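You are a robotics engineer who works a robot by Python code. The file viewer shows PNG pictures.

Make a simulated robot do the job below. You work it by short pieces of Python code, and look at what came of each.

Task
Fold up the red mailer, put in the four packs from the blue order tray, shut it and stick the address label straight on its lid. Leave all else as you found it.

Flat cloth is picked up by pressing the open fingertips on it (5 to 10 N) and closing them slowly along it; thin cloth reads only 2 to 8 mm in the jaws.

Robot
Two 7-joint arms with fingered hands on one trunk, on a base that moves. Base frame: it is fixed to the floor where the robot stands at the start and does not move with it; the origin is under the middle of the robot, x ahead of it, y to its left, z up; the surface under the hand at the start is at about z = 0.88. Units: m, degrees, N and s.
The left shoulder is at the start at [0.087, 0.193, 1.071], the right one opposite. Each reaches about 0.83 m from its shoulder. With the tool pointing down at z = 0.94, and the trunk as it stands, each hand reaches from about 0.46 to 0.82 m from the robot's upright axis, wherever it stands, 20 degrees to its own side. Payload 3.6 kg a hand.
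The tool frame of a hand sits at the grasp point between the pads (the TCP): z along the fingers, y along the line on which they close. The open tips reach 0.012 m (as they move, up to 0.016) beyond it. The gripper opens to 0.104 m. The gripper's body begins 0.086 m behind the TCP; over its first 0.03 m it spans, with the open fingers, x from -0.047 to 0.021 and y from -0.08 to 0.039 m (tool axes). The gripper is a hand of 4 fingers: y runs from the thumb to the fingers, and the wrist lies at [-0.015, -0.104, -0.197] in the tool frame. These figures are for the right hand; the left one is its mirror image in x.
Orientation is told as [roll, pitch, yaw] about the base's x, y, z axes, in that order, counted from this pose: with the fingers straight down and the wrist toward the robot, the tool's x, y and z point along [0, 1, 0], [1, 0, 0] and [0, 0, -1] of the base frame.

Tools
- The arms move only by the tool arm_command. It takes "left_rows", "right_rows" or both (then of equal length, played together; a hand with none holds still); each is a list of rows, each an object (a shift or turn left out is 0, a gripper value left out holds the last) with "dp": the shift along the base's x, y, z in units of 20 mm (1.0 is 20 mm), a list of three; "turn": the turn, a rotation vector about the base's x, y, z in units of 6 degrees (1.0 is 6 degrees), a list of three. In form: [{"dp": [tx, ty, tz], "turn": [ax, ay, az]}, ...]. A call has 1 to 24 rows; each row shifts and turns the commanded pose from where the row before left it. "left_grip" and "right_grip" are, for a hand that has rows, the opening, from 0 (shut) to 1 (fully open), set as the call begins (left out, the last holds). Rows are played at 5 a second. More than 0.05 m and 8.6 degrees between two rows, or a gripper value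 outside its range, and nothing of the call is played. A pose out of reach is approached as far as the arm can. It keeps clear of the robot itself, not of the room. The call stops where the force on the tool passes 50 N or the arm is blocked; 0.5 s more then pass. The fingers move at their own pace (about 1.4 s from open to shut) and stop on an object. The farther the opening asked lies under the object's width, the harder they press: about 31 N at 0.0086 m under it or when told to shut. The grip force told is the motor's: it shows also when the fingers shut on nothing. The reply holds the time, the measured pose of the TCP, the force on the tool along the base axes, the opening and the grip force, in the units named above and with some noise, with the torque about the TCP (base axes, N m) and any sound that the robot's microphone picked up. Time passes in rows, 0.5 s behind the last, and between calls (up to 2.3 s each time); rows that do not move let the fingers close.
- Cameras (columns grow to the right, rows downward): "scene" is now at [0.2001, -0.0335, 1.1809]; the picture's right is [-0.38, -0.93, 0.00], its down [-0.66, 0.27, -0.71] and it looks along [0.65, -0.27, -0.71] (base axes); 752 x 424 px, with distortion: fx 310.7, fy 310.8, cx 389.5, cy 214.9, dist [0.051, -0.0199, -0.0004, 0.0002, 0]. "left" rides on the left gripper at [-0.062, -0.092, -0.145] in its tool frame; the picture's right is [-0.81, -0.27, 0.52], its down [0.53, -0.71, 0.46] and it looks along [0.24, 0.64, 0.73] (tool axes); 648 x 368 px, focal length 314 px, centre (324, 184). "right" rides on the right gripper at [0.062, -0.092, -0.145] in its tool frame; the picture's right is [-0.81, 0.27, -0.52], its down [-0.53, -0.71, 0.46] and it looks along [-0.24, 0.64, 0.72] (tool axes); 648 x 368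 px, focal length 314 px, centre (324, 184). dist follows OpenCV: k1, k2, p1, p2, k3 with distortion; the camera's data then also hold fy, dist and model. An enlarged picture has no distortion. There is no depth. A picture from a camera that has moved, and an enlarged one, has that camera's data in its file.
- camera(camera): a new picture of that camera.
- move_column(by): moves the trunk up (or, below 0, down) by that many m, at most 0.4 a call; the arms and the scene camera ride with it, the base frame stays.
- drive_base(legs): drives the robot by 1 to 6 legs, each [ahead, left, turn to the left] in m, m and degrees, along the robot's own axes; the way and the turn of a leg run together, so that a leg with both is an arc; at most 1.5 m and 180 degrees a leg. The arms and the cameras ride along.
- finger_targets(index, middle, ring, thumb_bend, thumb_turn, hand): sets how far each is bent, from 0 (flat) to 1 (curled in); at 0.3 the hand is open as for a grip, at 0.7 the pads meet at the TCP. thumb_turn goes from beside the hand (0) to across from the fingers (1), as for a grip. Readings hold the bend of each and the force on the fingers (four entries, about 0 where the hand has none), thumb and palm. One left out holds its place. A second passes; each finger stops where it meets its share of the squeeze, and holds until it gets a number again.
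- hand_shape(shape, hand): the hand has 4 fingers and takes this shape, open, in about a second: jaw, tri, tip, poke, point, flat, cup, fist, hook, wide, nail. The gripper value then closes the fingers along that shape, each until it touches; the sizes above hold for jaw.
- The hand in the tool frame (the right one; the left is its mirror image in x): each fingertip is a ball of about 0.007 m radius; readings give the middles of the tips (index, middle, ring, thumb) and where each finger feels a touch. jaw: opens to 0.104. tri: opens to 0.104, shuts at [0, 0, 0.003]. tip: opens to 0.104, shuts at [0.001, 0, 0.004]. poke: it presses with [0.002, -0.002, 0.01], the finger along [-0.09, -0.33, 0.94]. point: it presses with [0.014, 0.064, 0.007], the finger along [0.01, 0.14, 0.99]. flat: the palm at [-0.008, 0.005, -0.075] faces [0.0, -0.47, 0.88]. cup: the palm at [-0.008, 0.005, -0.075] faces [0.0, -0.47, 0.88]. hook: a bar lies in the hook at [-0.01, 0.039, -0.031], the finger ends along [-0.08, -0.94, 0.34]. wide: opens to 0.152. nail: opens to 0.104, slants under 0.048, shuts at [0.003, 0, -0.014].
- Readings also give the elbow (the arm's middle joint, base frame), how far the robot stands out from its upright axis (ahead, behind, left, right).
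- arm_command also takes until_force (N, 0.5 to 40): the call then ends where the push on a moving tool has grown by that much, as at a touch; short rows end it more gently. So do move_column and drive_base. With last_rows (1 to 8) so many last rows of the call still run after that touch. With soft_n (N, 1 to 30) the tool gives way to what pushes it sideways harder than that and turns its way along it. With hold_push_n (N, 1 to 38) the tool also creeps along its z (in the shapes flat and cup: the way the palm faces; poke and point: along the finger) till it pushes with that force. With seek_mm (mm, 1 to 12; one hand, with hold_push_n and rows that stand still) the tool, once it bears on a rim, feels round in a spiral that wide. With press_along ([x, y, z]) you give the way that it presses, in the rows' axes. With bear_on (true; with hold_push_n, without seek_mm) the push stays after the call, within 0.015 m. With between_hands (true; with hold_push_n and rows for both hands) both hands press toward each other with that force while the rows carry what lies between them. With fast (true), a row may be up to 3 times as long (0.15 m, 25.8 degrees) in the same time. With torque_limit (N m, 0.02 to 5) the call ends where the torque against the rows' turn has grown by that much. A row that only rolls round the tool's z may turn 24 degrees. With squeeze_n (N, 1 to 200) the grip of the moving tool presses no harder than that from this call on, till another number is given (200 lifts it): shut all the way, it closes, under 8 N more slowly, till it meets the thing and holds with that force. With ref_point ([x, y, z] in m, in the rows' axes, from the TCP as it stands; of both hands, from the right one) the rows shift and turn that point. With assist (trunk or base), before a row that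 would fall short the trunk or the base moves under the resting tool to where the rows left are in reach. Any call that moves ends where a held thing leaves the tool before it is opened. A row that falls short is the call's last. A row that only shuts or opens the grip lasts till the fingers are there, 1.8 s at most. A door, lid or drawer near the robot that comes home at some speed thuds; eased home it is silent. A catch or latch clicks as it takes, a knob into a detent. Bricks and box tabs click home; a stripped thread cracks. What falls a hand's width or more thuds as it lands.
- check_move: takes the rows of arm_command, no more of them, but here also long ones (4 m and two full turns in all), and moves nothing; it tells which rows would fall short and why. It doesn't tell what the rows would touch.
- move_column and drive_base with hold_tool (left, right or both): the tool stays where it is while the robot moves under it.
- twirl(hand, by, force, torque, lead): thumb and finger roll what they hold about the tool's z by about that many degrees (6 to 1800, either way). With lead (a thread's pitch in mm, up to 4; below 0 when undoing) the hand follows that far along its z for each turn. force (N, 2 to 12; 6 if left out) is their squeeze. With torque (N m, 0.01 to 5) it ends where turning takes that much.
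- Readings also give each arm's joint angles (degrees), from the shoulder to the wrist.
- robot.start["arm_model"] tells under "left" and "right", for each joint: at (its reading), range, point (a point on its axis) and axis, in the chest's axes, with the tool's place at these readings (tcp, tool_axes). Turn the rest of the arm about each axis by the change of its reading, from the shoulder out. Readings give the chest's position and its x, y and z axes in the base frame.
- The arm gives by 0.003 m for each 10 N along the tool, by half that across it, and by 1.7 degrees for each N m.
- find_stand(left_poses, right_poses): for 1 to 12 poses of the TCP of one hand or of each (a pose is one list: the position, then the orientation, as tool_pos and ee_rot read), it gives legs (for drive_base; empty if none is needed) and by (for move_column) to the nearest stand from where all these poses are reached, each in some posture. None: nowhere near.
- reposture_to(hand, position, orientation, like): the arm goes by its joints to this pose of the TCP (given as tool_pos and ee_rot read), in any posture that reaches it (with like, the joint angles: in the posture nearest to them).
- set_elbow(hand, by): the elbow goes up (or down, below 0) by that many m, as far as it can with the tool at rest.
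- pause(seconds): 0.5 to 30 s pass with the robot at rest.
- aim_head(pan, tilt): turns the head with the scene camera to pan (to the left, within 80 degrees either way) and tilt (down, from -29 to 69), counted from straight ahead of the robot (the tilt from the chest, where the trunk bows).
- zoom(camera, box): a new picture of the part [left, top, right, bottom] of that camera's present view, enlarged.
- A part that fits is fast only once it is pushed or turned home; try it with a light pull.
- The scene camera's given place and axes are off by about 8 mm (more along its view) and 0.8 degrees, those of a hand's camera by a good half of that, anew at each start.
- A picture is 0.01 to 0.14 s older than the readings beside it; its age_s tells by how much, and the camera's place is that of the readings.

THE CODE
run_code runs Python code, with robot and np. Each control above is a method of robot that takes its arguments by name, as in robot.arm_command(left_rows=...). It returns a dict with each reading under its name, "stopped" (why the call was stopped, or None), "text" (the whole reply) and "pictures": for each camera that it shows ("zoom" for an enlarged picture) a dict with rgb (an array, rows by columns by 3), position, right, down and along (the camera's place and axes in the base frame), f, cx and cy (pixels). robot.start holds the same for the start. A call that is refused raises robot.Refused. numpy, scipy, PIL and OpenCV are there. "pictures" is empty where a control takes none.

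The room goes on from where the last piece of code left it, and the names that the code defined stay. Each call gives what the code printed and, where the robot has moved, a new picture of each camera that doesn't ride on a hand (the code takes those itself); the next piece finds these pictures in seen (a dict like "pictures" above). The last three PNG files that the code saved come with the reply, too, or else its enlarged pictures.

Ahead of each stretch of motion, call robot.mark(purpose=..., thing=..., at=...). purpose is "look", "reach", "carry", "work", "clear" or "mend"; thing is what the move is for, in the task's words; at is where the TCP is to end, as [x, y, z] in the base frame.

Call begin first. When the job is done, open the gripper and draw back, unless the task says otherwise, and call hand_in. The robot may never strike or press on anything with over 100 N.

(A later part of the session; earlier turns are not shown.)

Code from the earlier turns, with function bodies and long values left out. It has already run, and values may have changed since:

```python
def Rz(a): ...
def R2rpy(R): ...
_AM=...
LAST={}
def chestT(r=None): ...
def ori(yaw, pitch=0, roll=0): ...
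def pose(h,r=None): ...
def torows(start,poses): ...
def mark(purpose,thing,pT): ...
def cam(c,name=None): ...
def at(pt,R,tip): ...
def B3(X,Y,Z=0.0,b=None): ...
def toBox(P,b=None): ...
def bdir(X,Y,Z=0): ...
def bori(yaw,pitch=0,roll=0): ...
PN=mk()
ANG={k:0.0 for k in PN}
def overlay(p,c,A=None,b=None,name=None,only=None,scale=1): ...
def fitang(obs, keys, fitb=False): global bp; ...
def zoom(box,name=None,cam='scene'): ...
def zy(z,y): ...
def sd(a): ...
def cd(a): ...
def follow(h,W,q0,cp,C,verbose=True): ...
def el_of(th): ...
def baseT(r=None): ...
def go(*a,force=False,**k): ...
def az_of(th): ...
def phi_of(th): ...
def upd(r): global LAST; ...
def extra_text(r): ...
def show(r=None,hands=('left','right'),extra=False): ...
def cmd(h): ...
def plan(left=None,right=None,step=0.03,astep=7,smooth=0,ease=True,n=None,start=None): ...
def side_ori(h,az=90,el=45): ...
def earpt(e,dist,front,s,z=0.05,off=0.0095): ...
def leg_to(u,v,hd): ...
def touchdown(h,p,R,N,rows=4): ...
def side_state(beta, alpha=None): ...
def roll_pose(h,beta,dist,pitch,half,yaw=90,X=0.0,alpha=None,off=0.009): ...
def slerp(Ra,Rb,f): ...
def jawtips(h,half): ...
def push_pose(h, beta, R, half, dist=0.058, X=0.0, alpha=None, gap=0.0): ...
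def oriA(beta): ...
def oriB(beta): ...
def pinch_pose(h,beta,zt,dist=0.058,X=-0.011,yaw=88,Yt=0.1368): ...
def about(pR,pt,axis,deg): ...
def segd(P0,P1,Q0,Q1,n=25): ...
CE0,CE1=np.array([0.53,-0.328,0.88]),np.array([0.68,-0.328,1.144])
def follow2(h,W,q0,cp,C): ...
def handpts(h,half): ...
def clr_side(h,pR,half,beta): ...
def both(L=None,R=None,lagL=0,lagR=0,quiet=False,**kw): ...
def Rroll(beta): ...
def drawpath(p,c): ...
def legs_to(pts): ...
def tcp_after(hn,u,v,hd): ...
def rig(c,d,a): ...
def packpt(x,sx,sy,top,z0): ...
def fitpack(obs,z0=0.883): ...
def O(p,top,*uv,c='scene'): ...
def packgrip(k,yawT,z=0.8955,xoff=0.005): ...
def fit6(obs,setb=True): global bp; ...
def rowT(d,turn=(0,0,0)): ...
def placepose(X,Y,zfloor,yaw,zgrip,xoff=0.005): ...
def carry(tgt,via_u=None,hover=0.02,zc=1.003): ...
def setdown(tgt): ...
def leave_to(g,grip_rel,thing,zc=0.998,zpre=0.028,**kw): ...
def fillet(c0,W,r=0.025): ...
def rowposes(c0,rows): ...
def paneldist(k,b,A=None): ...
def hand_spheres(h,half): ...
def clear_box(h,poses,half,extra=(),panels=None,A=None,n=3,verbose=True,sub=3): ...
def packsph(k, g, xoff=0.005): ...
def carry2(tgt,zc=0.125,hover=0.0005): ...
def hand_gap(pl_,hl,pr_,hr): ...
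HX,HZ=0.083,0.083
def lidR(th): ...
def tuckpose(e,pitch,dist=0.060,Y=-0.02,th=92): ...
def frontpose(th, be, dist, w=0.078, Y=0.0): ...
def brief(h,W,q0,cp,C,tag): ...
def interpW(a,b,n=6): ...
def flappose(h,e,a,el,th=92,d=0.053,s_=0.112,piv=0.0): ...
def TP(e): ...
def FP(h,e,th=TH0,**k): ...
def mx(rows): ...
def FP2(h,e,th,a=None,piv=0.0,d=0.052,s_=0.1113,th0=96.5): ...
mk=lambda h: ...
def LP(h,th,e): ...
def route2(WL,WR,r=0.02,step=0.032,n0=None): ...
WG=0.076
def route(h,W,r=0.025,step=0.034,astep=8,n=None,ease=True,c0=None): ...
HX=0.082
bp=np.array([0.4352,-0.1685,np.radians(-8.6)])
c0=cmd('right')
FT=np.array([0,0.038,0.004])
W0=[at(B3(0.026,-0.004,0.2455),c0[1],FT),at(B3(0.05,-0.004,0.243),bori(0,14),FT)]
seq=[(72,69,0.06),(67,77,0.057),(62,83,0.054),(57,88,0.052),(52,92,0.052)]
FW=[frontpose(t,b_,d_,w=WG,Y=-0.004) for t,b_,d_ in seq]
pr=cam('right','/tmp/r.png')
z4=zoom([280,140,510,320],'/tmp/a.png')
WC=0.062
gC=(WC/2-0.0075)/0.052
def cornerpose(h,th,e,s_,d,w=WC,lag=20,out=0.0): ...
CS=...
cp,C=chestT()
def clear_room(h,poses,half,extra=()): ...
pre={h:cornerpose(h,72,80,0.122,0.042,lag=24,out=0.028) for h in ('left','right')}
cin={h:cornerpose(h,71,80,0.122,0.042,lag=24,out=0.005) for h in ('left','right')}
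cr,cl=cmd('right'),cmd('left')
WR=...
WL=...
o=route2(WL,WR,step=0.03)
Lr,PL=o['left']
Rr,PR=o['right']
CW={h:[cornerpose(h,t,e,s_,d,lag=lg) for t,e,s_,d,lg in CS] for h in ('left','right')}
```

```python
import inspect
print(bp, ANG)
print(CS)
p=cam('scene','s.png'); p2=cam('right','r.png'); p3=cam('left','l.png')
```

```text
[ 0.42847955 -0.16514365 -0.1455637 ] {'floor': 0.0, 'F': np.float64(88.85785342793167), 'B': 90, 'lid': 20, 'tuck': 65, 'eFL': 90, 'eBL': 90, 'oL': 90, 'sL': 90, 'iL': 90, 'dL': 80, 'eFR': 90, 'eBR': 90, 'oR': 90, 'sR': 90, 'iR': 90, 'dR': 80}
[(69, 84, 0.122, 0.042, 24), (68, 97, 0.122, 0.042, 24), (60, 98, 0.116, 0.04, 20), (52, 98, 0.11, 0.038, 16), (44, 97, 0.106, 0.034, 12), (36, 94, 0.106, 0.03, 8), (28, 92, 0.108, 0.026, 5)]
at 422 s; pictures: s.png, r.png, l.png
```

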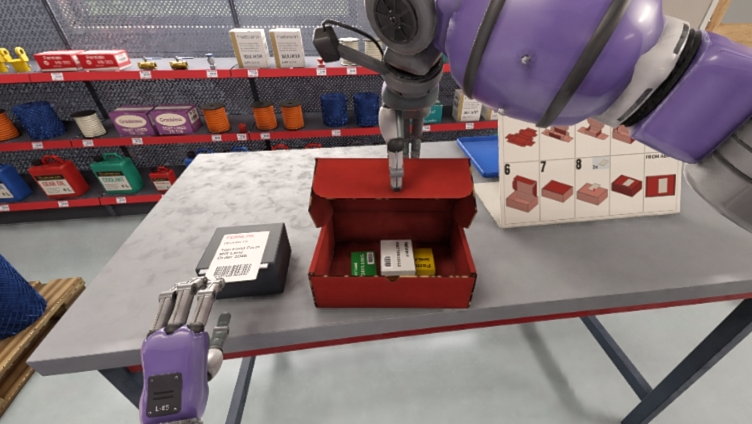

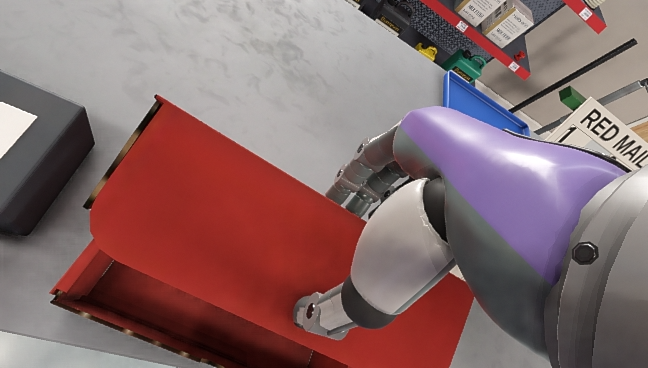

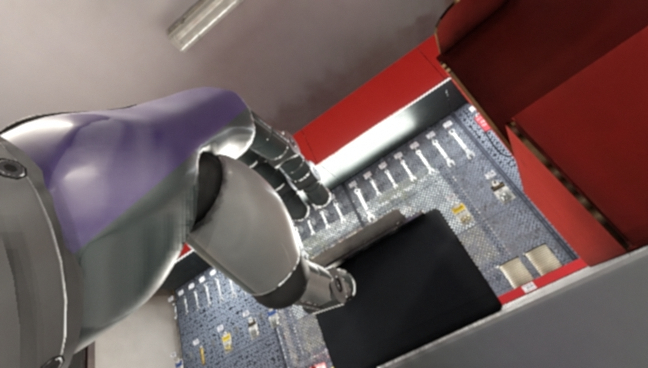

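```python
for nm,W in (('WL',WL),('WR',WR)):
    print(nm)
    for p_,R_ in W: print('  ',np.round(toBox(p_),4),R2rpy(R_).round(1))
for h in ('left','right'):
    print(h,'pre',toBox(pre[h][0]).round(4),R2rpy(pre[h][1]).round(1))
    for p_,R_ in CW[h]: print('  ',np.round(toBox(p_),4),R2rpy(R_).round(1))
print({k:(PN[k][0],PN[k][1],PN[k][2],np.round(PN[k][3],4).tolist()) for k in ('lid','tuck','dL','dR')})
```

```text
WL
   [-0.1302  0.2337  0.1407] [ -7.9 -70.3  -2.4]
   [-0.06   0.205  0.195] [-25.5 -42.5 -19.6]
   [0.015 0.175 0.208] [-46.7 -19.5 -40.7]
   [0.0442 0.1413 0.2005] [-54.5 -14.  -48.5]
   [0.0312 0.1183 0.1961] [-53.9 -14.7 -48.6]
WR
   [ 0.0159 -0.02    0.251 ] [ 0.   8.2 -8.5]
   [ 0.025 -0.09   0.262] [17.9  5.9  5.6]
   [ 0.03  -0.165  0.235] [40.9 -4.1 22.8]
   [ 0.0442 -0.1413  0.2005] [ 54.5 -14.   31.8]
   [ 0.0312 -0.1183  0.1961] [ 53.9 -14.7  31.9]
left pre [0.0442 0.1413 0.2005] [-54.5 -14.  -48.5]
   [0.0245 0.1111 0.1931] [-52.9 -16.6 -47.5]
   [0.0216 0.103  0.1917] [-53.2 -18.  -44.7]
   [0.0111 0.1012 0.1774] [-50.7 -23.4 -49.7]
   [0.0035 0.1002 0.1624] [-47.2 -28.  -55.4]
   [-0.0022  0.099   0.1494] [-41.4 -30.1 -64.2]
   [-0.009   0.099   0.1389] [-35.1 -30.6 -72.9]
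   [-0.0164  0.0984  0.1285] [-27.7 -29.7 -80.7]
right pre [ 0.0442 -0.1413  0.2005] [ 54.5 -14.   31.8]
   [ 0.0245 -0.1111  0.1931] [ 52.9 -16.6  30.8]
   [ 0.0216 -0.103   0.1917] [ 53.2 -18.   28. ]
   [ 0.0111 -0.1012  0.1774] [ 50.7 -23.4  33. ]
   [ 0.0035 -0.1002  0.1624] [ 47.2 -28.   38.7]
   [-0.0022 -0.099   0.1494] [ 41.4 -30.1  47.6]
   [-0.009  -0.099   0.1389] [ 35.1 -30.6  56.2]
   [-0.0164 -0.0984  0.1285] [ 27.7 -29.7  64. ]
{'lid': ('B', (0.163, 0), (1, 0), [[0.163, -0.1145], [0.322, -0.1145], [0.322, 0.1145], [0.163, 0.1145]]), 'tuck': ('lid', (0.322, 0), (1, 0), [[0.322, -0.11], [0.378, -0.11], [0.392, -0.104], [0.398, -0.09], [0.398, 0.09], [0.392, 0.104], [0.378, 0.11], [0.322, 0.11]]), 'dL': ('lid', (0, 0.1145), (0, 1), [[0.164, 0.1145], [0.168, 0.135], [0.185, 0.158], [0.21, 0.176], [0.232, 0.186], [0.288, 0.186], [0.315, 0.1145]]), 'dR': ('lid', (0, -0.1145), (0, -1), [[0.164, -0.1145], [0.168, -0.135], [0.185, -0.158], [0.21, -0.176], [0.232, -0.186], [0.288, -0.186], [0.315, -0.1145]])}
at 422 s; pictures: none, as the robot has not moved
```

```python
print(_AM['left'][5].tolist()); print(_AM['right'][5].tolist())
cp,C=chestT(); print(cp.round(3))
o=route2(WL,WR)
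print(robot.check_move(left_rows=o['left'][0],right_rows=o['right'][0])['text'])
qL=follow('left',o['left'][1][1:]+CW['left'],LAST['left_joint angles'],cp,C)
print()
qR=follow('right',o['right'][1][1:]+CW['right'],LAST['right_joint angles'],cp,C)
print({k:v for k,v in LAST.items() if 'stands' in k or 'out' in k})
```

```text
[[-66.0, 170.0], [-23.0, 147.0], [-147.0, 147.0], [2.0, 144.0], [-164.0, 164.0], [-115.0, 115.0], [-172.0, 172.0]]
[[-66.0, 170.0], [-23.0, 147.0], [-147.0, 147.0], [2.0, 144.0], [-164.0, 164.0], [-115.0, 115.0], [-172.0, 172.0]]
[-0.119 -0.091  1.202]
left hand would fall short: row 16 (row 16: the arm is stretched; short by 0.006 m and 1.0 degrees; another posture of the arm reaches the last pose; with assist the robot looks for a place from which the rows are in reach)
left fingertips at the last pose, as now bent (base frame): [[0.423, -0.256, 1.086], [0.435, -0.256, 1.074], [0.448, -0.255, 1.064], [0.41, -0.202, 1.068]]
right fingertips at the last pose, as now bent (base frame): [[0.336, -0.418, 1.085], [0.342, -0.427, 1.072], [0.347, -0.44, 1.061], [0.264, -0.435, 1.062]]
[0.336 0.089 0.967] err 0.0mm 0.0 m23 [ 46  63 -74 121 -82 -83 120] el [0.03 0.35 1.04] wr [0.12 0.11 0.91]
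[0.335 0.087 0.998] err 0.0mm 0.0 m14 [ 47  70 -70 130 -76 -76 119] el [0.02 0.37 1.07] wr [0.12 0.13 0.95]
[0.339 0.082 1.022] err 0.0mm 0.0 m 9 [ 49  76 -67 135 -68 -67 121] el [0.01 0.39 1.1 ] wr [0.12 0.14 1.  ]
[0.35  0.076 1.034] err 0.0mm 0.0 m 8 [ 52  80 -63 136 -60 -57 125] el [0.01 0.39 1.13] wr [0.14 0.16 1.03]
[0.361 0.069 1.044] err 0.0mm 0.0 m 9 [ 55  83 -59 135 -52 -46 128] el [0.01 0.4  1.15] wr [0.16 0.17 1.05]
[0.373 0.062 1.053] err 0.0mm 0.0 m11 [ 58  84 -56 133 -44 -33 129] el [0.01 0.4  1.16] wr [0.18 0.18 1.08]
[0.384 0.055 1.063] err 0.0mm 0.0 m16 [ 62  84 -52 128 -33 -20 125] el [0.01 0.4  1.16] wr [0.21 0.19 1.1 ]
[0.396 0.048 1.071] err 0.0mm 0.0 m22 [ 76  82 -61 122 -10  -9 108] el [0.03 0.39 1.16] wr [0.24 0.2  1.12]
[0.408 0.041 1.076] err 0.0mm 0.0 m29 [ 118   79 -103  115   12    0   96] el [0.05 0.39 1.19] wr [0.27 0.21 1.14]
[0.42  0.034 1.079] err 0.0mm 0.0 m25 [ 136   73 -122  107    8   11  108] el [0.08 0.37 1.22] wr [0.31 0.21 1.15]
[0.432 0.027 1.081] err 0.0mm 0.0 m25 [ 136   67 -122   97    2   22  119] el [0.1  0.35 1.23] wr [0.35 0.22 1.16]
[0.445 0.02  1.084] err 0.0mm 0.0 m29 [ 132   61 -118   86   -2   34  127] el [0.13 0.33 1.23] wr [0.39 0.22 1.17]
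[0.457 0.012 1.086] err 0.0mm 0.0 m34 [ 127   55 -113   74   -4   46  132] el [0.16 0.31 1.22] wr [0.43 0.22 1.17]
[4.700e-01 1.000e-03 1.086e+00] err 0.0mm 0.0 m36 [ 123   46 -109   58   -4   60  136] el [0.19 0.27 1.21] wr [0.47 0.21 1.17]
[ 0.483 -0.016  1.084] err 0.0mm 0.0 m33 [ 117   33 -105   35   -4   76  139] el [0.22 0.21 1.19] wr [0.51 0.19 1.16]
[ 0.485 -0.042  1.078] err 2.7mm 0.5 m 9 [ 113   19 -102   11   -6   90  140] el [0.24 0.13 1.17] wr [0.52 0.16 1.15]
[ 0.477 -0.053  1.076] err 0.0mm 0.0 m24 [ 114   25 -100   26   -8   82  141] el [0.23 0.17 1.18] wr [0.52 0.15 1.15]
[ 0.469 -0.059  1.073] err 0.0mm 0.0 m31 [114  32 -99  41  -9  72 141] el [0.22 0.2  1.18] wr [0.5  0.15 1.15]
[ 0.465 -0.066  1.072] err 0.0mm 0.0 m31 [114  36 -98  50  -9  64 141] el [0.21 0.22 1.18] wr [0.49 0.15 1.14]
[ 0.454 -0.067  1.057] err 0.0mm 0.0 m40 [111  36 -95  50  -8  66 132] el [0.21 0.22 1.16] wr [0.49 0.15 1.12]
[ 0.446 -0.067  1.042] err 0.0mm 0.0 m44 [108  35 -92  47  -9  71 125] el [0.21 0.22 1.15] wr [0.49 0.14 1.1 ]
[ 0.441 -0.067  1.029] err 0.0mm 0.0 m37 [107  31 -91  40 -12  78 118] el [0.22 0.19 1.15] wr [0.5  0.14 1.1 ]
[ 0.434 -0.066  1.019] err 0.0mm 0.0 m32 [107  28 -90  36 -15  83 113] el [0.22 0.18 1.15] wr [0.5  0.13 1.1 ]
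[ 0.426 -0.065  1.009] err 0.0mm 0.0 m32 [107  29 -90  39 -19  83 108] el [0.22 0.18 1.15] wr [0.5  0.12 1.1 ]

[ 0.43  -0.177  1.103] err 0.0mm 0.0 m25 [124  17 -79  77  69 -90  59] el [ 0.17 -0.39  1.24] wr [ 0.35 -0.18  1.31]
[ 0.437 -0.185  1.122] err 0.0mm 0.0 m25 [126  17 -79  74  71 -90  56] el [ 0.16 -0.39  1.25] wr [ 0.36 -0.19  1.33]
[ 0.441 -0.202  1.133] err 0.0mm 0.0 m28 [126  20 -78  74  74 -87  52] el [ 0.16 -0.4   1.25] wr [ 0.36 -0.22  1.34]
[ 0.441 -0.219  1.136] err 0.0mm 0.0 m32 [125  25 -76  75  77 -83  47] el [ 0.15 -0.43  1.24] wr [ 0.36 -0.26  1.34]
[ 0.441 -0.237  1.139] err 0.0mm 0.0 m35 [123  29 -73  76  81 -80  42] el [ 0.14 -0.45  1.24] wr [ 0.36 -0.3   1.34]
[ 0.44  -0.254  1.14 ] err 0.0mm 0.0 m37 [121  32 -70  75  85 -78  36] el [ 0.13 -0.46  1.22] wr [ 0.36 -0.33  1.33]
[ 0.439 -0.269  1.138] err 0.0mm 0.0 m39 [118  35 -67  74  89 -76  30] el [ 0.12 -0.48  1.21] wr [ 0.36 -0.37  1.32]
[ 0.438 -0.282  1.133] err 0.0mm 0.0 m41 [115  37 -64  72  93 -74  24] el [ 0.11 -0.49  1.2 ] wr [ 0.37 -0.4   1.31]
[ 0.437 -0.296  1.128] err 0.0mm 0.0 m41 [111  38 -60  69  98 -74  17] el [ 0.11 -0.49  1.19] wr [ 0.37 -0.43  1.29]
[ 0.436 -0.309  1.124] err 0.0mm 0.0 m40 [109  39 -57  65 102 -75   9] el [ 0.11 -0.49  1.17] wr [ 0.37 -0.46  1.28]
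[ 0.436 -0.321  1.118] err 0.0mm 0.0 m39 [106  38 -53  60 106 -76   2] el [ 0.11 -0.49  1.16] wr [ 0.38 -0.48  1.26]
[ 0.437 -0.326  1.112] err 0.0mm 0.0 m36 [104  36 -49  54 109 -79  -5] el [ 0.11 -0.48  1.16] wr [ 0.39 -0.5   1.24]
[ 0.44  -0.325  1.104] err 0.0mm 0.0 m33 [103  33 -46  47 112 -82 -12] el [ 0.12 -0.47  1.15] wr [ 0.4  -0.51  1.22]
[ 0.445 -0.32   1.094] err 0.0mm 0.0 m29 [103  28 -42  36 113 -86 -19] el [ 0.13 -0.45  1.15] wr [ 0.41 -0.52  1.19]
[ 0.449 -0.313  1.085] err 0.0mm 0.0 m16 [106  21 -39  18 112 -92 -30] el [ 0.15 -0.42  1.17] wr [ 0.43 -0.52  1.17]
[ 0.446 -0.296  1.078] err 0.0mm 0.0 m24 [102  22 -35  26 112 -90 -28] el [ 0.15 -0.42  1.14] wr [ 0.43 -0.51  1.15]
[ 0.442 -0.287  1.076] err 0.0mm 0.0 m27 [ 98  23 -33  34 111 -88 -24] el [ 0.14 -0.43  1.12] wr [ 0.42 -0.5   1.15]
[ 0.437 -0.279  1.073] err 0.0mm 0.0 m32 [ 92  26 -31  46 111 -83 -20] el [ 0.13 -0.44  1.1 ] wr [ 0.41 -0.49  1.15]
[ 0.435 -0.27   1.072] err 0.0mm 0.0 m37 [ 87  27 -29  54 109 -78 -17] el [ 0.12 -0.45  1.08] wr [ 0.4  -0.48  1.14]
[ 0.425 -0.267  1.057] err 0.0mm 0.0 m34 [ 85  26 -26  53 111 -81 -25] el [ 0.11 -0.44  1.07] wr [ 0.4  -0.48  1.12]
[ 0.417 -0.265  1.042] err 0.0mm 0.0 m31 [ 84  24 -24  51 111 -84 -34] el [ 0.11 -0.43  1.06] wr [ 0.4  -0.48  1.1 ]
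[ 0.412 -0.263  1.029] err 0.0mm 0.0 m25 [ 86  22 -25  45 111 -90 -44] el [ 0.13 -0.43  1.07] wr [ 0.41 -0.48  1.1 ]
[ 0.405 -0.262  1.019] err 0.0mm 0.0 m21 [ 89  21 -27  41 110 -94 -52] el [ 0.13 -0.42  1.08] wr [ 0.42 -0.47  1.1 ]
[ 0.398 -0.26   1.009] err 0.0mm 0.0 m20 [ 88  22 -30  44 109 -95 -56] el [ 0.13 -0.42  1.08] wr [ 0.42 -0.46  1.1 ]
{"right joints allow a turn about the tool's z of": [70.0, -90.0], 'stands out': [0.669, 0.26, 0.516, 0.328]}
at 422 s; pictures: scene
```

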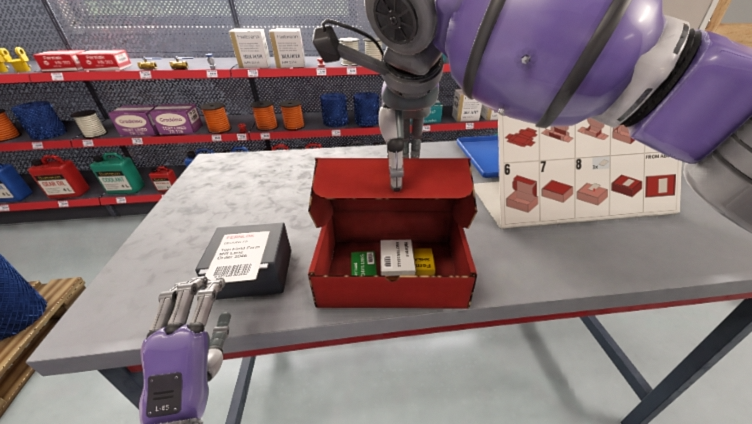

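```python
tipsL=np.array(LAST['left_fingertips']); print(tipsL, LAST['left_gripper_width'])
def flappt(h,th,e,s_,d,out=0.0):
    s=1 if h=='left' else -1; t=np.array([-cd(th),0,sd(th)]); n=np.array([sd(th),0,cd(th)]); Yv=np.array([0,s,0.]); H=np.array([HX,0,HZ])
    return H+s_*t+(-d*sd(e)+0.0085*cd(e))*n+(0.1145+d*cd(e)+0.0085*sd(e)+out)*Yv
def sidepose(th,e,s_,d,out=0.0,yaw=-35,pit=-55):
    return at(B3(*flappt('left',th,e,s_,d,out)),bori(yaw,pit),tipsL[0])
CS=[(69,84,0.122,0.042,24),(68,97,0.122,0.042,24),(60,98,0.116,0.04,20),(52,98,0.11,0.038,16),(44,97,0.106,0.034,12),(38,94,0.106,0.031,9),(34,92,0.106,0.029,8)]
CW={'right':[cornerpose('right',*c[:4],lag=c[4]) for c in CS],'left':[sidepose(c[0],c[1],c[2]-0.006,c[3]) for c in CS]}
c0=cmd('left')
WL=[(c0[0]+[-0.006,-0.01,0.06],ori(-8,-72)),sidepose(69,84,0.116,0.042,out=0.035),sidepose(69,84,0.116,0.042,out=0.010)]
o=route2(WL,WR); Lr,Rr=o['left'][0],o['right'][0]; print(len(Lr),mx(Lr),mx(Rr))
print(robot.check_move(left_rows=Lr,right_rows=Rr)['text'])
hl=abs(tipsL[0][1])
A=dict(ANG); A.update(lid=21,dL=83,dR=83,tuck=65)
clear_box('left',o['left'][1],hl,A=A); print(clear_room('left',o['left'][1],hl))
clear_box('right',o['right'][1],WC/2,A=A)
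for c,pl in zip(CS,CW['left']):
    A.update(lid=90-c[0],dL=c[1],dR=c[1]); 
    S_=hand_spheres('left',hl); b=np.array([toBox(pl[0]+pl[1]@np.array(t)) for _,t,_ in S_]); rr=np.array([r for *_,r in S_])
    ks=[k for k in PN if k not in('floor','eFL','eBL','eFR','eBR')]; D=np.array([paneldist(k,b,A)-rr for k in ks])
    idx=np.argsort(D.min(0))[:4]; print(c,[(S_[j][0],ks[D[:,j].argmin()],round(D[:,j].min()*1000)) for j in idx])
print(clear_room('left',CW['left'],hl))
qL=follow('left',o['left'][1][1:]+CW['left'],LAST['left_joint angles'],cp,C)
```

```text
[[-0.0059  0.0288  0.0052]
 [ 0.0109  0.0292  0.0038]
 [ 0.027   0.0299  0.0001]
 [ 0.0002 -0.0302  0.0029]] 0.0423
12 (np.float64(0.021), np.float64(5.5)) (np.float64(0.03), np.float64(7.9))
every row is in reach
left fingertips at the last pose, as now bent (base frame): [[0.406, -0.197, 1.058], [0.421, -0.189, 1.058], [0.434, -0.18, 1.061], [0.397, -0.162, 1.011]]
right fingertips at the last pose, as now bent (base frame): [[0.336, -0.418, 1.085], [0.342, -0.426, 1.071], [0.347, -0.44, 1.061], [0.264, -0.435, 1.062]]
 clear: 1:oL/i 107 2:oL/i 108 3:oL/thb 108 4:oL/thb 100 5:oL/thb 91 6:dL/i 79 7:dL/i 64 8:dL/i 52 9:dL/i 43 10:dL/i 37 11:dL/i 19 12:dL/i 10
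 room left {'disp': (0.043, 7.5, 'thb'), 'label': (0.032, 0.0, 'm'), 'table': (0.035, 0.0, 'thb'), 'card': (0.331, 12.0, 'i')}
None
 clear: 1:lid/r -8 2:tuck/thb -6 3:tuck/thb 11 4:tuck/thb 16 5:tuck/thb 15 6:tuck/thb 14 7:lid/i 23 8:lid/i 24 9:lid/i 26 10:lid/i 22 11:lid/i 13 12:lid/i 6
(69, 84, 0.122, 0.042, 24) [('i', 'dL', 0), ('i2', 'dL', 7), ('m', 'dL', 15), ('m2', 'dL', 21)]
(68, 97, 0.122, 0.042, 24) [('i', 'dL', 0), ('i2', 'dL', 7), ('m', 'dL', 13), ('m2', 'dL', 20)]
(60, 98, 0.116, 0.04, 20) [('i', 'dL', 0), ('i2', 'dL', 6), ('m', 'dL', 13), ('m2', 'dL', 19)]
(52, 98, 0.11, 0.038, 16) [('i', 'dL', 0), ('i2', 'dL', 5), ('thb', 'sL', 12), ('m', 'dL', 13)]
(44, 97, 0.106, 0.034, 12) [('i', 'dL', 0), ('i2', 'dL', 5), ('thb', 'oL', 10), ('i3', 'dL', 13)]
(38, 94, 0.106, 0.031, 9) [('i', 'dL', 0), ('i2', 'dL', 5), ('thb', 'oL', 12), ('i3', 'dL', 14)]
(34, 92, 0.106, 0.029, 8) [('i', 'dL', 0), ('i2', 'dL', 6), ('thb', 'oL', 13), ('i3', 'dL', 14)]
 room left {'disp': (0.02, 6.0, 'thb2'), 'label': (0.022, 6.0, 'thb3'), 'table': (0.062, 6.0, 'thb'), 'card': (0.313, 4.0, 'i')}
None
[0.335 0.088 0.962] err 0.0mm 0.0 m24 [ 46  62 -74 120 -83 -83 119] el [0.03 0.35 1.03] wr [0.12 0.11 0.9 ]
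[0.333 0.085 0.983] err 0.0mm 0.0 m18 [ 45  66 -71 126 -80 -79 117] el [0.02 0.36 1.05] wr [0.12 0.12 0.93]
[0.334 0.08  1.003] err 0.0mm 0.0 m13 [ 46  70 -68 131 -75 -73 117] el [0.02 0.37 1.07] wr [0.12 0.12 0.96]
[0.345 0.072 1.013] err 0.0mm 0.0 m12 [ 47  73 -65 132 -71 -66 118] el [0.02 0.38 1.09] wr [0.13 0.13 0.98]
[0.36  0.063 1.017] err 0.0mm 0.0 m13 [ 50  74 -63 131 -68 -57 121] el [0.02 0.38 1.1 ] wr [0.15 0.14 1.  ]
[0.375 0.054 1.021] err 0.0mm 0.0 m16 [ 52  74 -60 128 -66 -48 123] el [0.02 0.38 1.1 ] wr [0.17 0.15 1.01]
[0.39  0.045 1.024] err 0.0mm 0.0 m19 [ 54  74 -58 125 -65 -39 126] el [0.03 0.38 1.1 ] wr [0.2  0.16 1.02]
[0.405 0.036 1.028] err 0.0mm 0.0 m23 [ 56  73 -55 121 -65 -29 129] el [0.04 0.38 1.1 ] wr [0.22 0.17 1.03]
[0.421 0.027 1.031] err 0.0mm 0.0 m27 [ 57  70 -50 117 -67 -18 133] el [0.04 0.37 1.09] wr [0.25 0.17 1.05]
[0.436 0.017 1.034] err 0.0mm 0.0 m33 [ 54  64 -39 111 -69  -3 134] el [0.05 0.35 1.07] wr [0.28 0.18 1.06]
[ 0.441 -0.002  1.036] err 0.0mm 0.0 m34 [ 62  63 -47 110 -60  -3 126] el [0.07 0.35 1.07] wr [0.29 0.16 1.06]
[ 0.44  -0.011  1.036] err 0.0mm 0.0 m33 [ 65  63 -51 111 -53  -5 121] el [0.08 0.35 1.08] wr [0.29 0.15 1.06]
[ 0.438 -0.021  1.036] err 0.0mm 0.0 m33 [ 68  63 -55 111 -48  -7 116] el [0.08 0.34 1.08] wr [0.29 0.14 1.06]
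[ 0.433 -0.03   1.034] err 0.0mm 0.0 m32 [ 68  62 -56 112 -44  -9 112] el [0.08 0.34 1.08] wr [0.28 0.13 1.06]
[ 0.426 -0.029  1.017] err 0.0mm 0.0 m31 [ 61  60 -50 113 -46  -8 110] el [0.07 0.34 1.06] wr [0.28 0.13 1.04]
[ 0.422 -0.028  1.   ] err 0.0mm 0.0 m32 [ 54  58 -44 112 -48  -6 108] el [0.06 0.34 1.04] wr [0.27 0.13 1.03]
[ 0.421 -0.027  0.987] err 0.0mm 0.0 m33 [ 49  55 -40 111 -49  -3 105] el [0.05 0.33 1.02] wr [0.27 0.14 1.01]
[ 0.419 -0.025  0.979] err 0.0mm 0.0 m34 [ 46  54 -37 110 -48  -2 103] el [0.05 0.33 1.02] wr [0.27 0.14 1.01]
[ 0.418 -0.023  0.974] err 0.0mm 0.0 m34 [ 45  53 -35 110 -47  -1 101] el [0.04 0.32 1.01] wr [0.27 0.14 1.  ]
at 422 s; pictures: scene
```

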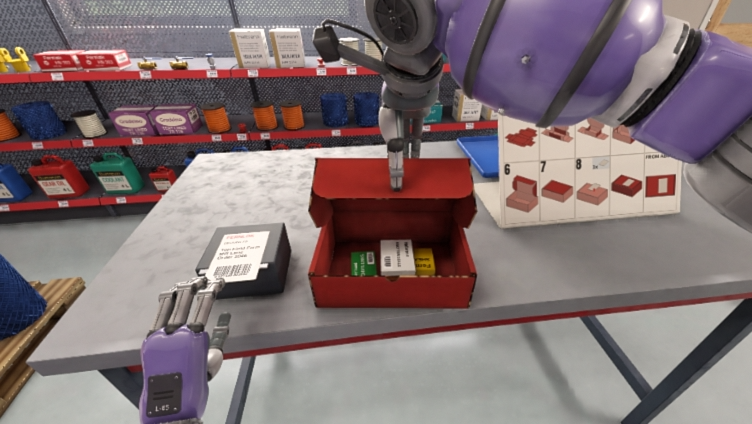

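```python
def sidepose(th,e,s_,d,out=0.0,yaw=-28,pit=-54):
    return at(B3(*flappt('left',th,e,s_,d,out)),bori(yaw,pit),tipsL[0])
CW['left']=[sidepose(c[0],c[1],c[2]-0.006,c[3]) for c in CS]
WL=[(c0[0]+[-0.006,-0.01,0.06],ori(-8,-72)),sidepose(69,84,0.116,0.042,out=0.03),sidepose(69,84,0.116,0.042,out=0.010)]
for c,pl in zip(CS,CW['left']):
    A.update(lid=90-c[0],dL=c[1],dR=c[1]); 
    S_=hand_spheres('left',hl); b=np.array([toBox(pl[0]+pl[1]@np.array(t)) for _,t,_ in S_]); rr=np.array([r for *_,r in S_])
    D=np.array([paneldist(k,b,A)-rr for k in ks])
    idx=np.argsort(D.min(0))[:4]; print(c,[(S_[j][0],ks[D[:,j].argmin()],round(D[:,j].min()*1000)) for j in idx])
clear_room('left',CW['left'],hl)
o=route2(WL,WR,n0=13); Lr,Rr=o['left'][0],o['right'][0]; print(len(Lr),mx(Lr),mx(Rr))
A.update(lid=21,dL=83,dR=83,tuck=65)
clear_box('left',o['left'][1],hl,A=A); clear_room('left',o['left'][1],hl)
clear_box('right',o['right'][1],0.038,A=A); clear_room('right',o['right'][1],0.038)
mark('reach','dust flaps of the mailer lid',WR[-1][0])
r=both(Lr,Rr)
pl_=cam('left','l.png'); pr_=cam('right','r.png'); ps_=zoom([270,100,530,320],'z.png')
```

```text
(69, 84, 0.122, 0.042, 24) [('i', 'dL', 0), ('i2', 'dL', 5), ('m', 'dL', 16), ('m2', 'dL', 21)]
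(68, 97, 0.122, 0.042, 24) [('i', 'dL', 0), ('i2', 'dL', 6), ('m', 'dL', 14), ('i3', 'tuck', 18)]
(60, 98, 0.116, 0.04, 20) [('i', 'dL', 0), ('i2', 'dL', 4), ('m', 'dL', 14), ('i3', 'tuck', 18)]
(52, 98, 0.11, 0.038, 16) [('i', 'dL', 0), ('i2', 'dL', 4), ('thb', 'sL', 10), ('i3', 'dL', 13)]
(44, 97, 0.106, 0.034, 12) [('i', 'dL', 0), ('i2', 'dL', 4), ('thb', 'oL', 7), ('i3', 'dL', 10)]
(38, 94, 0.106, 0.031, 9) [('i', 'dL', 0), ('i2', 'dL', 4), ('thb', 'oL', 9), ('i3', 'dL', 10)]
(34, 92, 0.106, 0.029, 8) [('i', 'dL', 0), ('i2', 'dL', 4), ('thb', 'oL', 10), ('i3', 'dL', 10)]
 room left {'disp': (0.027, 6.0, 'thb2'), 'label': (0.031, 6.0, 'thb3'), 'table': (0.062, 6.0, 'thb'), 'card': (0.313, 4.0, 'i')}
13 (np.float64(0.017), np.float64(4.4)) (np.float64(0.028), np.float64(7.2))
 clear: 1:oL/i 107 2:oL/i 107 3:oL/thb 110 4:oL/thb 105 5:oL/thb 96 6:oL/thb 87 7:dL/i 73 8:dL/i 59 9:dL/i 47 10:dL/i 39 11:dL/i 32 12:dL/i 17 13:dL/i 10
 room left {'disp': (0.044, 8.5, 'thb'), 'label': (0.032, 0.0, 'm'), 'table': (0.035, 0.0, 'thb'), 'card': (0.331, 13.0, 'i')}
 clear: 1:lid/m -5 2:tuck/thb -7 3:tuck/thb 10 4:tuck/thb 16 5:tuck/thb 17 6:tuck/thb 14 7:tuck/thb 19 8:lid/i 29 9:lid/i 29 10:lid/i 28 11:lid/i 25 12:lid/i 18 13:lid/i 11
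 room right {'disp': (0.232, 0.0, 'i'), 'label': (0.253, 0.0, 'i'), 'table': (0.177, 13.0, 'r'), 'card': (0.109, 12.0, 'r3')}
t 425.5
  left T [ 0.4363 -0.0117  1.0387] box [-0.0145  0.1529  0.1587] rpy [  0.4 -54.1 -36.7] F [ 0.7 -0.2 -0.5] w 0.0423 jaw ff [0.1, 0.1, 0.1, 0.0, 0.0, 0.0] q [81, 66, -72, 116, -40, -22, 112] 
  right T [ 0.4409 -0.2836  1.0716] box [ 0.0295 -0.1154  0.1916] rpy [ 53.3 -14.2  32.5] F [ 0.6 -0.4 -0.1] w 0.061 jaw ff [0.2, 0.0, 0.1, 0.0, 0.7, 0.0] q [99, 24, -41, 34, 117, -86, -25] 
     touch(box) [None, None, None, [-0.002, -0.131, 0.179]]
  * stops so far 1, the hardest at 54 N
at 425 s; pictures: scene, l.png, r.png, z.png
```

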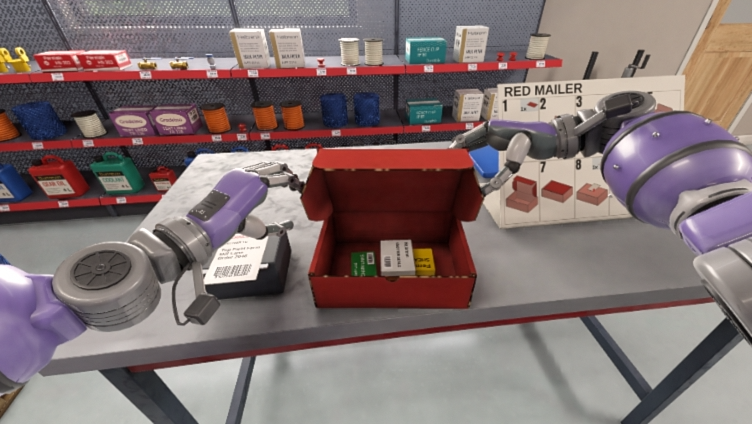

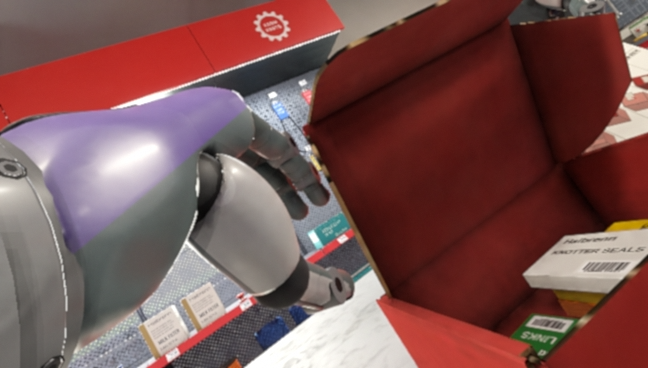

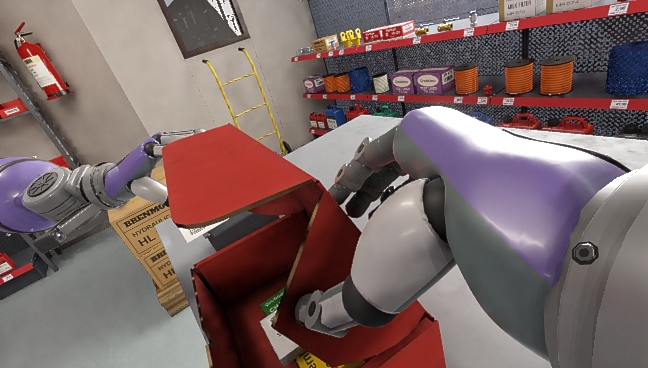

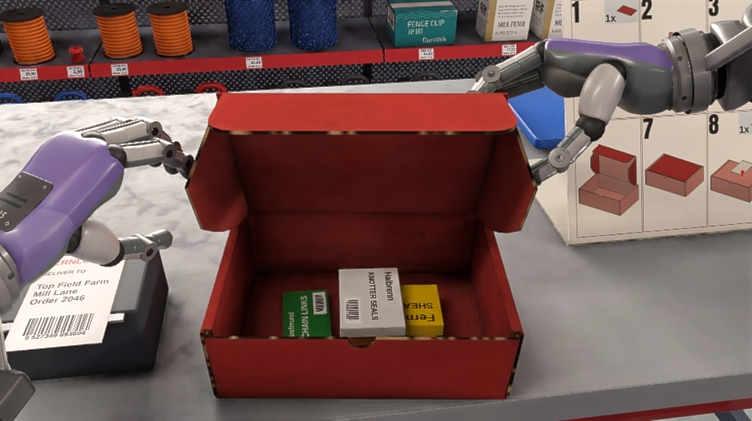

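```python
ANG.update(lid=18,dL=74,dR=74,tuck=65)
obs=[(pr_,'right','tuck',0.322,0.11,0.0,231,124),(pr_,'right','tuck',0.322,-0.11,0.0,316,179),(pr_,'right','dR',0.288,-0.186,0.0,273,322),(pr_,'right','dR',0.232,-0.186,0.0,333,366)]
ps_['rgb'].shape
obs+=[(ps_,'scene','tuck',0.322,0.11,0.0,219,93),(ps_,'scene','tuck',0.322,-0.11,0.0,503,93),(ps_,'scene','dL',0.288,0.186,0.003,185,189),(ps_,'scene','dR',0.288,-0.186,0.003,536,190),(ps_,'scene','dL',0.232,0.186,0.003,202,229),(ps_,'scene','dR',0.232,-0.186,0.003,521,231),(ps_,'scene','tuck',0.398,0.0,0.0015,362,133)]
fitang(obs,['lid','dL','dR','tuck'])
overlay(pl_,'left',name='l.png',scale=1.5); overlay(pr_,'right',name='r.png',scale=1.5); overlay(ps_,'scene',name='z.png',scale=1.3);
```

```text
{'lid': np.float64(16.8), 'dL': np.float64(73.8), 'dR': np.float64(73.1), 'tuck': np.float64(71.7)} res [ 1.2 -3.4 -3.1 -3.4  0.1  5.2 -4.6  2.   1.4 -3.2 -1.8 -2.2  1.  -3.5
 -1.2 -2.4  0.2 -2.  -1.4 -1.4 -1.9  0. ]
at 425 s; pictures: l.png, r.png, z.png
```

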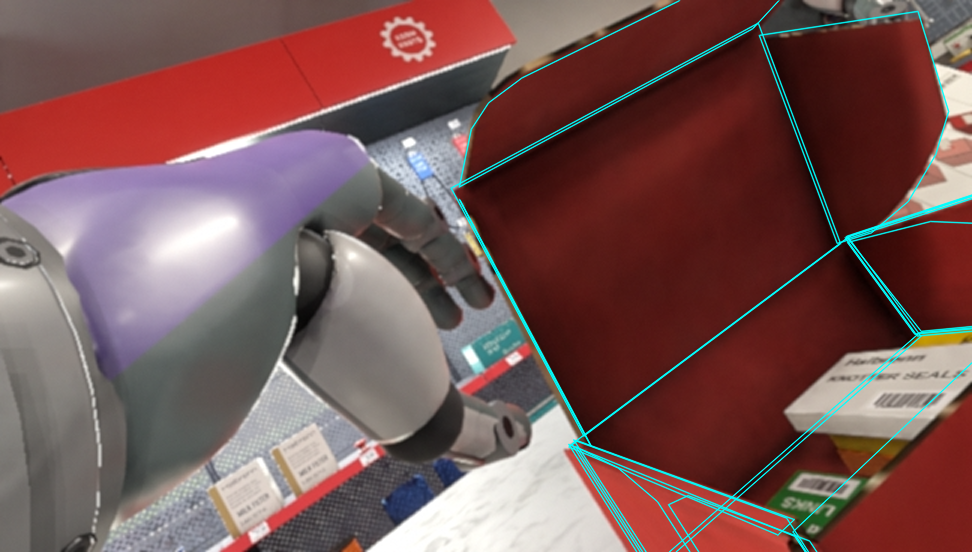

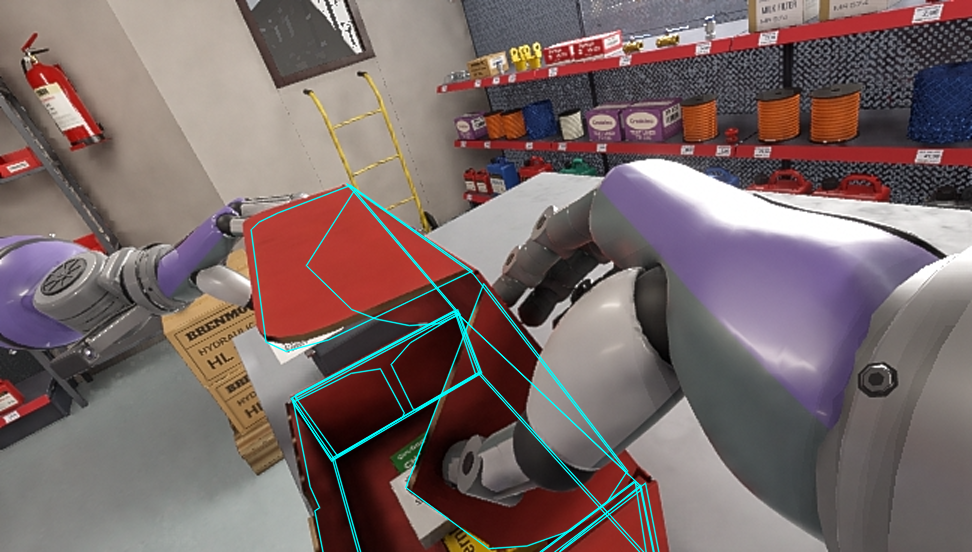

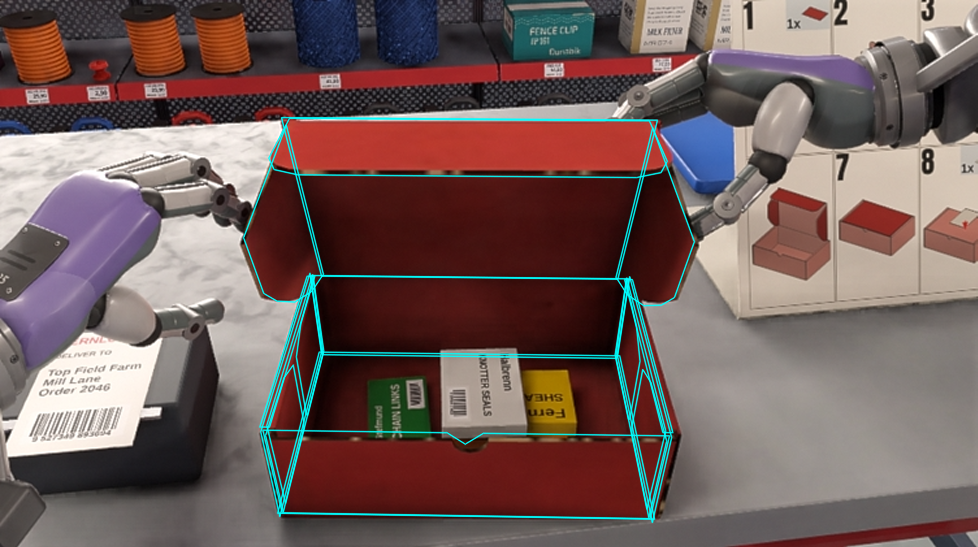

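```python
CS=[(72,88,0.122,0.044,24),(71,97,0.121,0.043,24),(66,98,0.119,0.042,22),(60,98,0.116,0.04,20),(52,98,0.11,0.038,16),(44,97,0.106,0.034,12),(38,94,0.106,0.031,9),(34,92,0.106,0.029,8)]
CW={'right':[cornerpose('right',*c[:4],lag=c[4]) for c in CS],'left':[sidepose(c[0],c[1],c[2]-0.006,c[3]) for c in CS]}
def seqrows(h,W,subs):
    P=[]; a=cmd(h)
    for w,k in zip(W,subs): P+=interpW(a,w,k); a=w
    return torows(cmd(h),P)
subs=[3,2,2,2]
Lr=seqrows('left',CW['left'][:4],subs); Rr=seqrows('right',CW['right'][:4],subs); print(mx(Lr),mx(Rr),gC)
mark('work','mailer lid and its dust flaps',CW['right'][-1][0])
r=both(Lr,Rr,right_grip=gC,until_force=9)
print(np.round(LAST['right_fingertips'],4))
pl_=cam('left','l.png'); pr_=cam('right','r.png'); ps_=zoom([270,100,530,320],'z.png')
ANG.update(lid=30,dL=97,dR=97)
overlay(pl_,'left',name='l.png',scale=1.5,only=['lid','dL','dR','tuck','F']); overlay(pr_,'right',name='r.png',scale=1.5,only=['lid','dL','dR','tuck','F']); overlay(ps_,'scene',name='z.png',scale=1.3,only=['lid','dL','dR','tuck','F']);
```

```text
(np.float64(0.006), np.float64(0.1)) (np.float64(0.006), np.float64(3.0)) 0.4519230769230769
t 427.9
  left T [ 0.425  -0.0298  1.0178] box [-0.0231  0.1334  0.1378] rpy [  0.  -54.  -36.4] F [ 0.2  2.  -0.3] w 0.0433 jaw ff [1.5, 0.0, 0.0, 0.0, 0.0, 0.1] q [77, 64, -72, 118, -42, -26, 111] 
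     touch(box) [[-0.004, 0.113, 0.155], None, None, None]
  right T [ 0.4263 -0.2695  1.0596] box [ 0.013  -0.1036  0.1796] rpy [ 51.3 -23.5  32.7] F [-0.7 -2.1  2. ] w 0.0417 jaw ff [0.0, 1.4, 0.1, 0.0, 1.5, 0.0] q [89, 30, -38, 52, 122, -77, -28] 
     touch(box) [None, [0.031, -0.083, 0.177], None, [-0.009, -0.113, 0.166]]
  * stops so far 1, the hardest at 54 N
[[ 0.0057  0.0282  0.0042]
 [-0.0116  0.0255  0.0033]
 [-0.0265  0.0223 -0.0001]
 [ 0.     -0.0301  0.0028]]
at 428 s; pictures: scene, l.png, r.png, z.png
```

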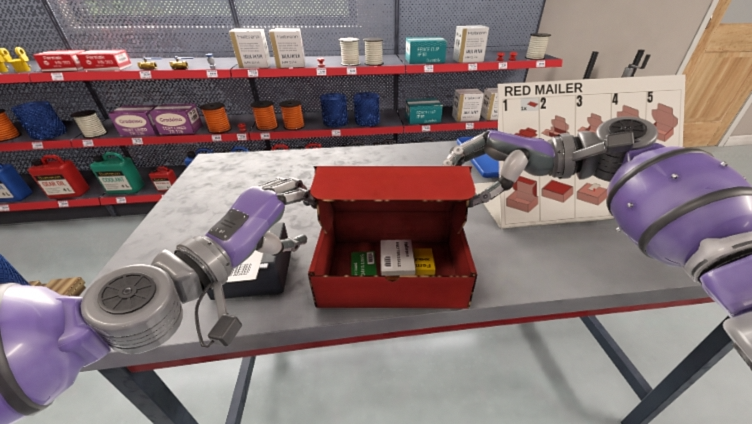

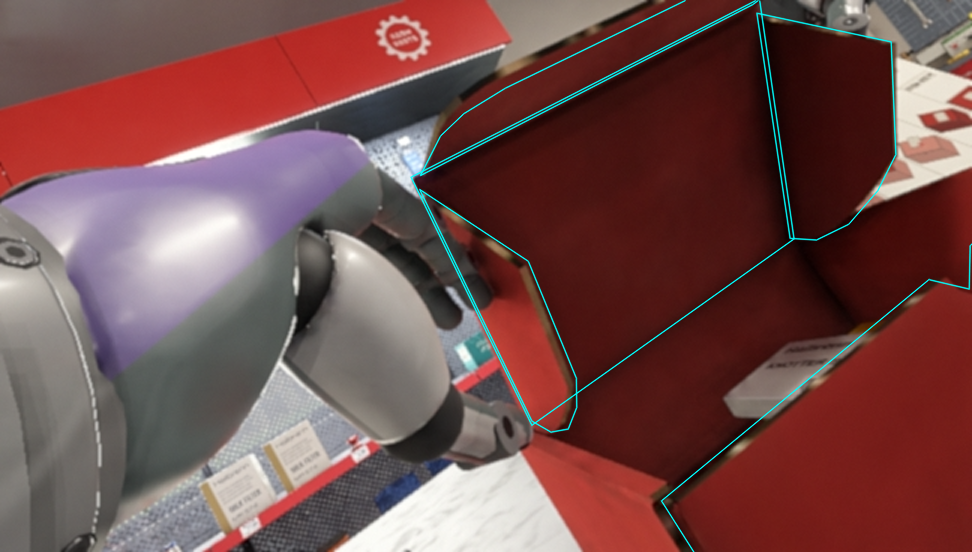

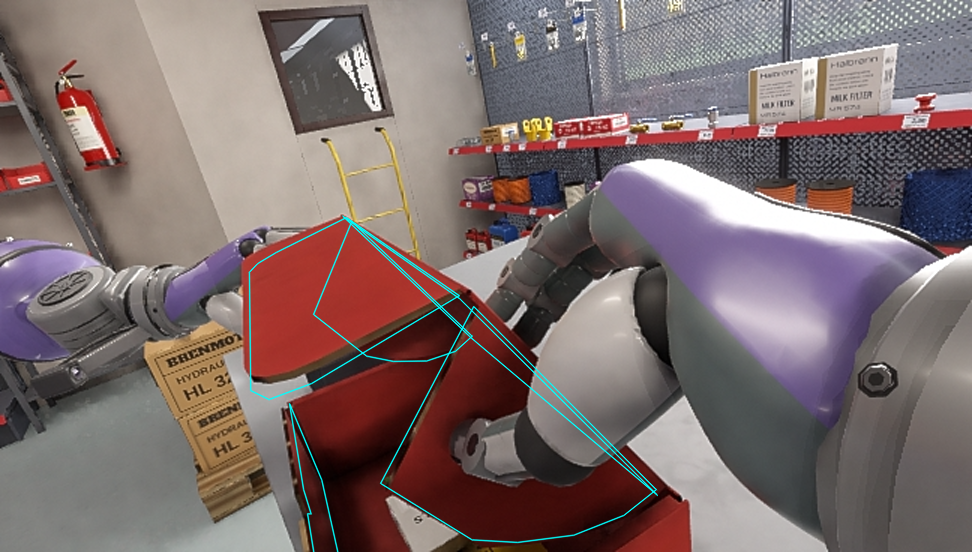

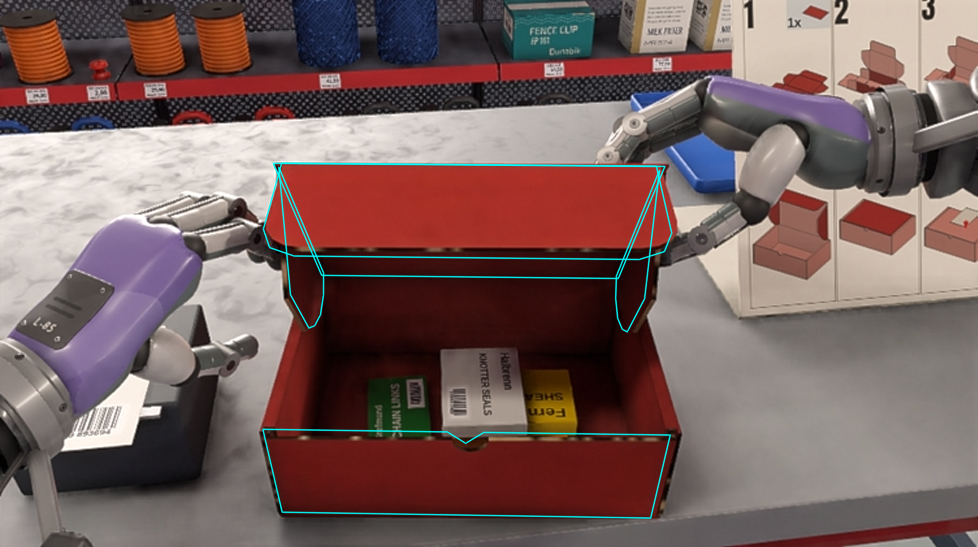

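```python
subs=[2,2,2,2]
Lr=seqrows('left',CW['left'][4:],subs); Rr=seqrows('right',CW['right'][4:],subs); print(mx(Lr),mx(Rr))
r=both(Lr,Rr,until_force=9)
print(np.round(LAST['right_fingertips'],4))
pl_=cam('left','l.png'); pr_=cam('right','r.png'); ps_=zoom([270,100,530,320],'z.png')
ANG.update(lid=56,dL=92,dR=92,tuck=66)
overlay(pl_,'left',name='l.png',scale=1.5,only=['lid','dL','dR','tuck','F']); overlay(pr_,'right',name='r.png',scale=1.5,only=['lid','dL','dR','tuck','F']); overlay(ps_,'scene',name='z.png',scale=1.3,only=['lid','dL','dR','tuck','F']);
```

```text
(np.float64(0.009), np.float64(0.0)) (np.float64(0.01), np.float64(4.1))
t 430.4
  left T [ 0.4156 -0.0248  0.9732] box [-0.0331  0.137   0.0932] rpy [  0.1 -54.2 -36.4] F [ 0.2  1.6 -0.7] w 0.0433 jaw ff [1.4, 0.1, 0.1, 0.0, 0.0, 0.0] q [69, 62, -70, 115, -57, -26, 120] 
     touch(box) [[-0.014, 0.116, 0.111], None, None, None]
  right T [ 0.4043 -0.2625  1.017 ] box [-0.0098 -0.0999  0.137 ] rpy [ 31.9 -30.4  58.6] F [ 0.3 -2.9  3.4] w 0.0435 jaw ff [0.1, 4.3, 0.0, 0.0, 1.6, 0.0] q [91, 25, -38, 43, 119, -90, -54] 
     touch(box) [None, [-0.0, -0.075, 0.138], None, [-0.023, -0.118, 0.119]]
  * stops so far 1, the hardest at 54 N
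[[ 0.0057  0.0282  0.0042]
 [-0.0116  0.0255  0.0033]
 [-0.0265  0.0223 -0.0001]
 [ 0.0003 -0.0318  0.0038]]
at 430 s; pictures: scene, l.png, r.png, z.png
```

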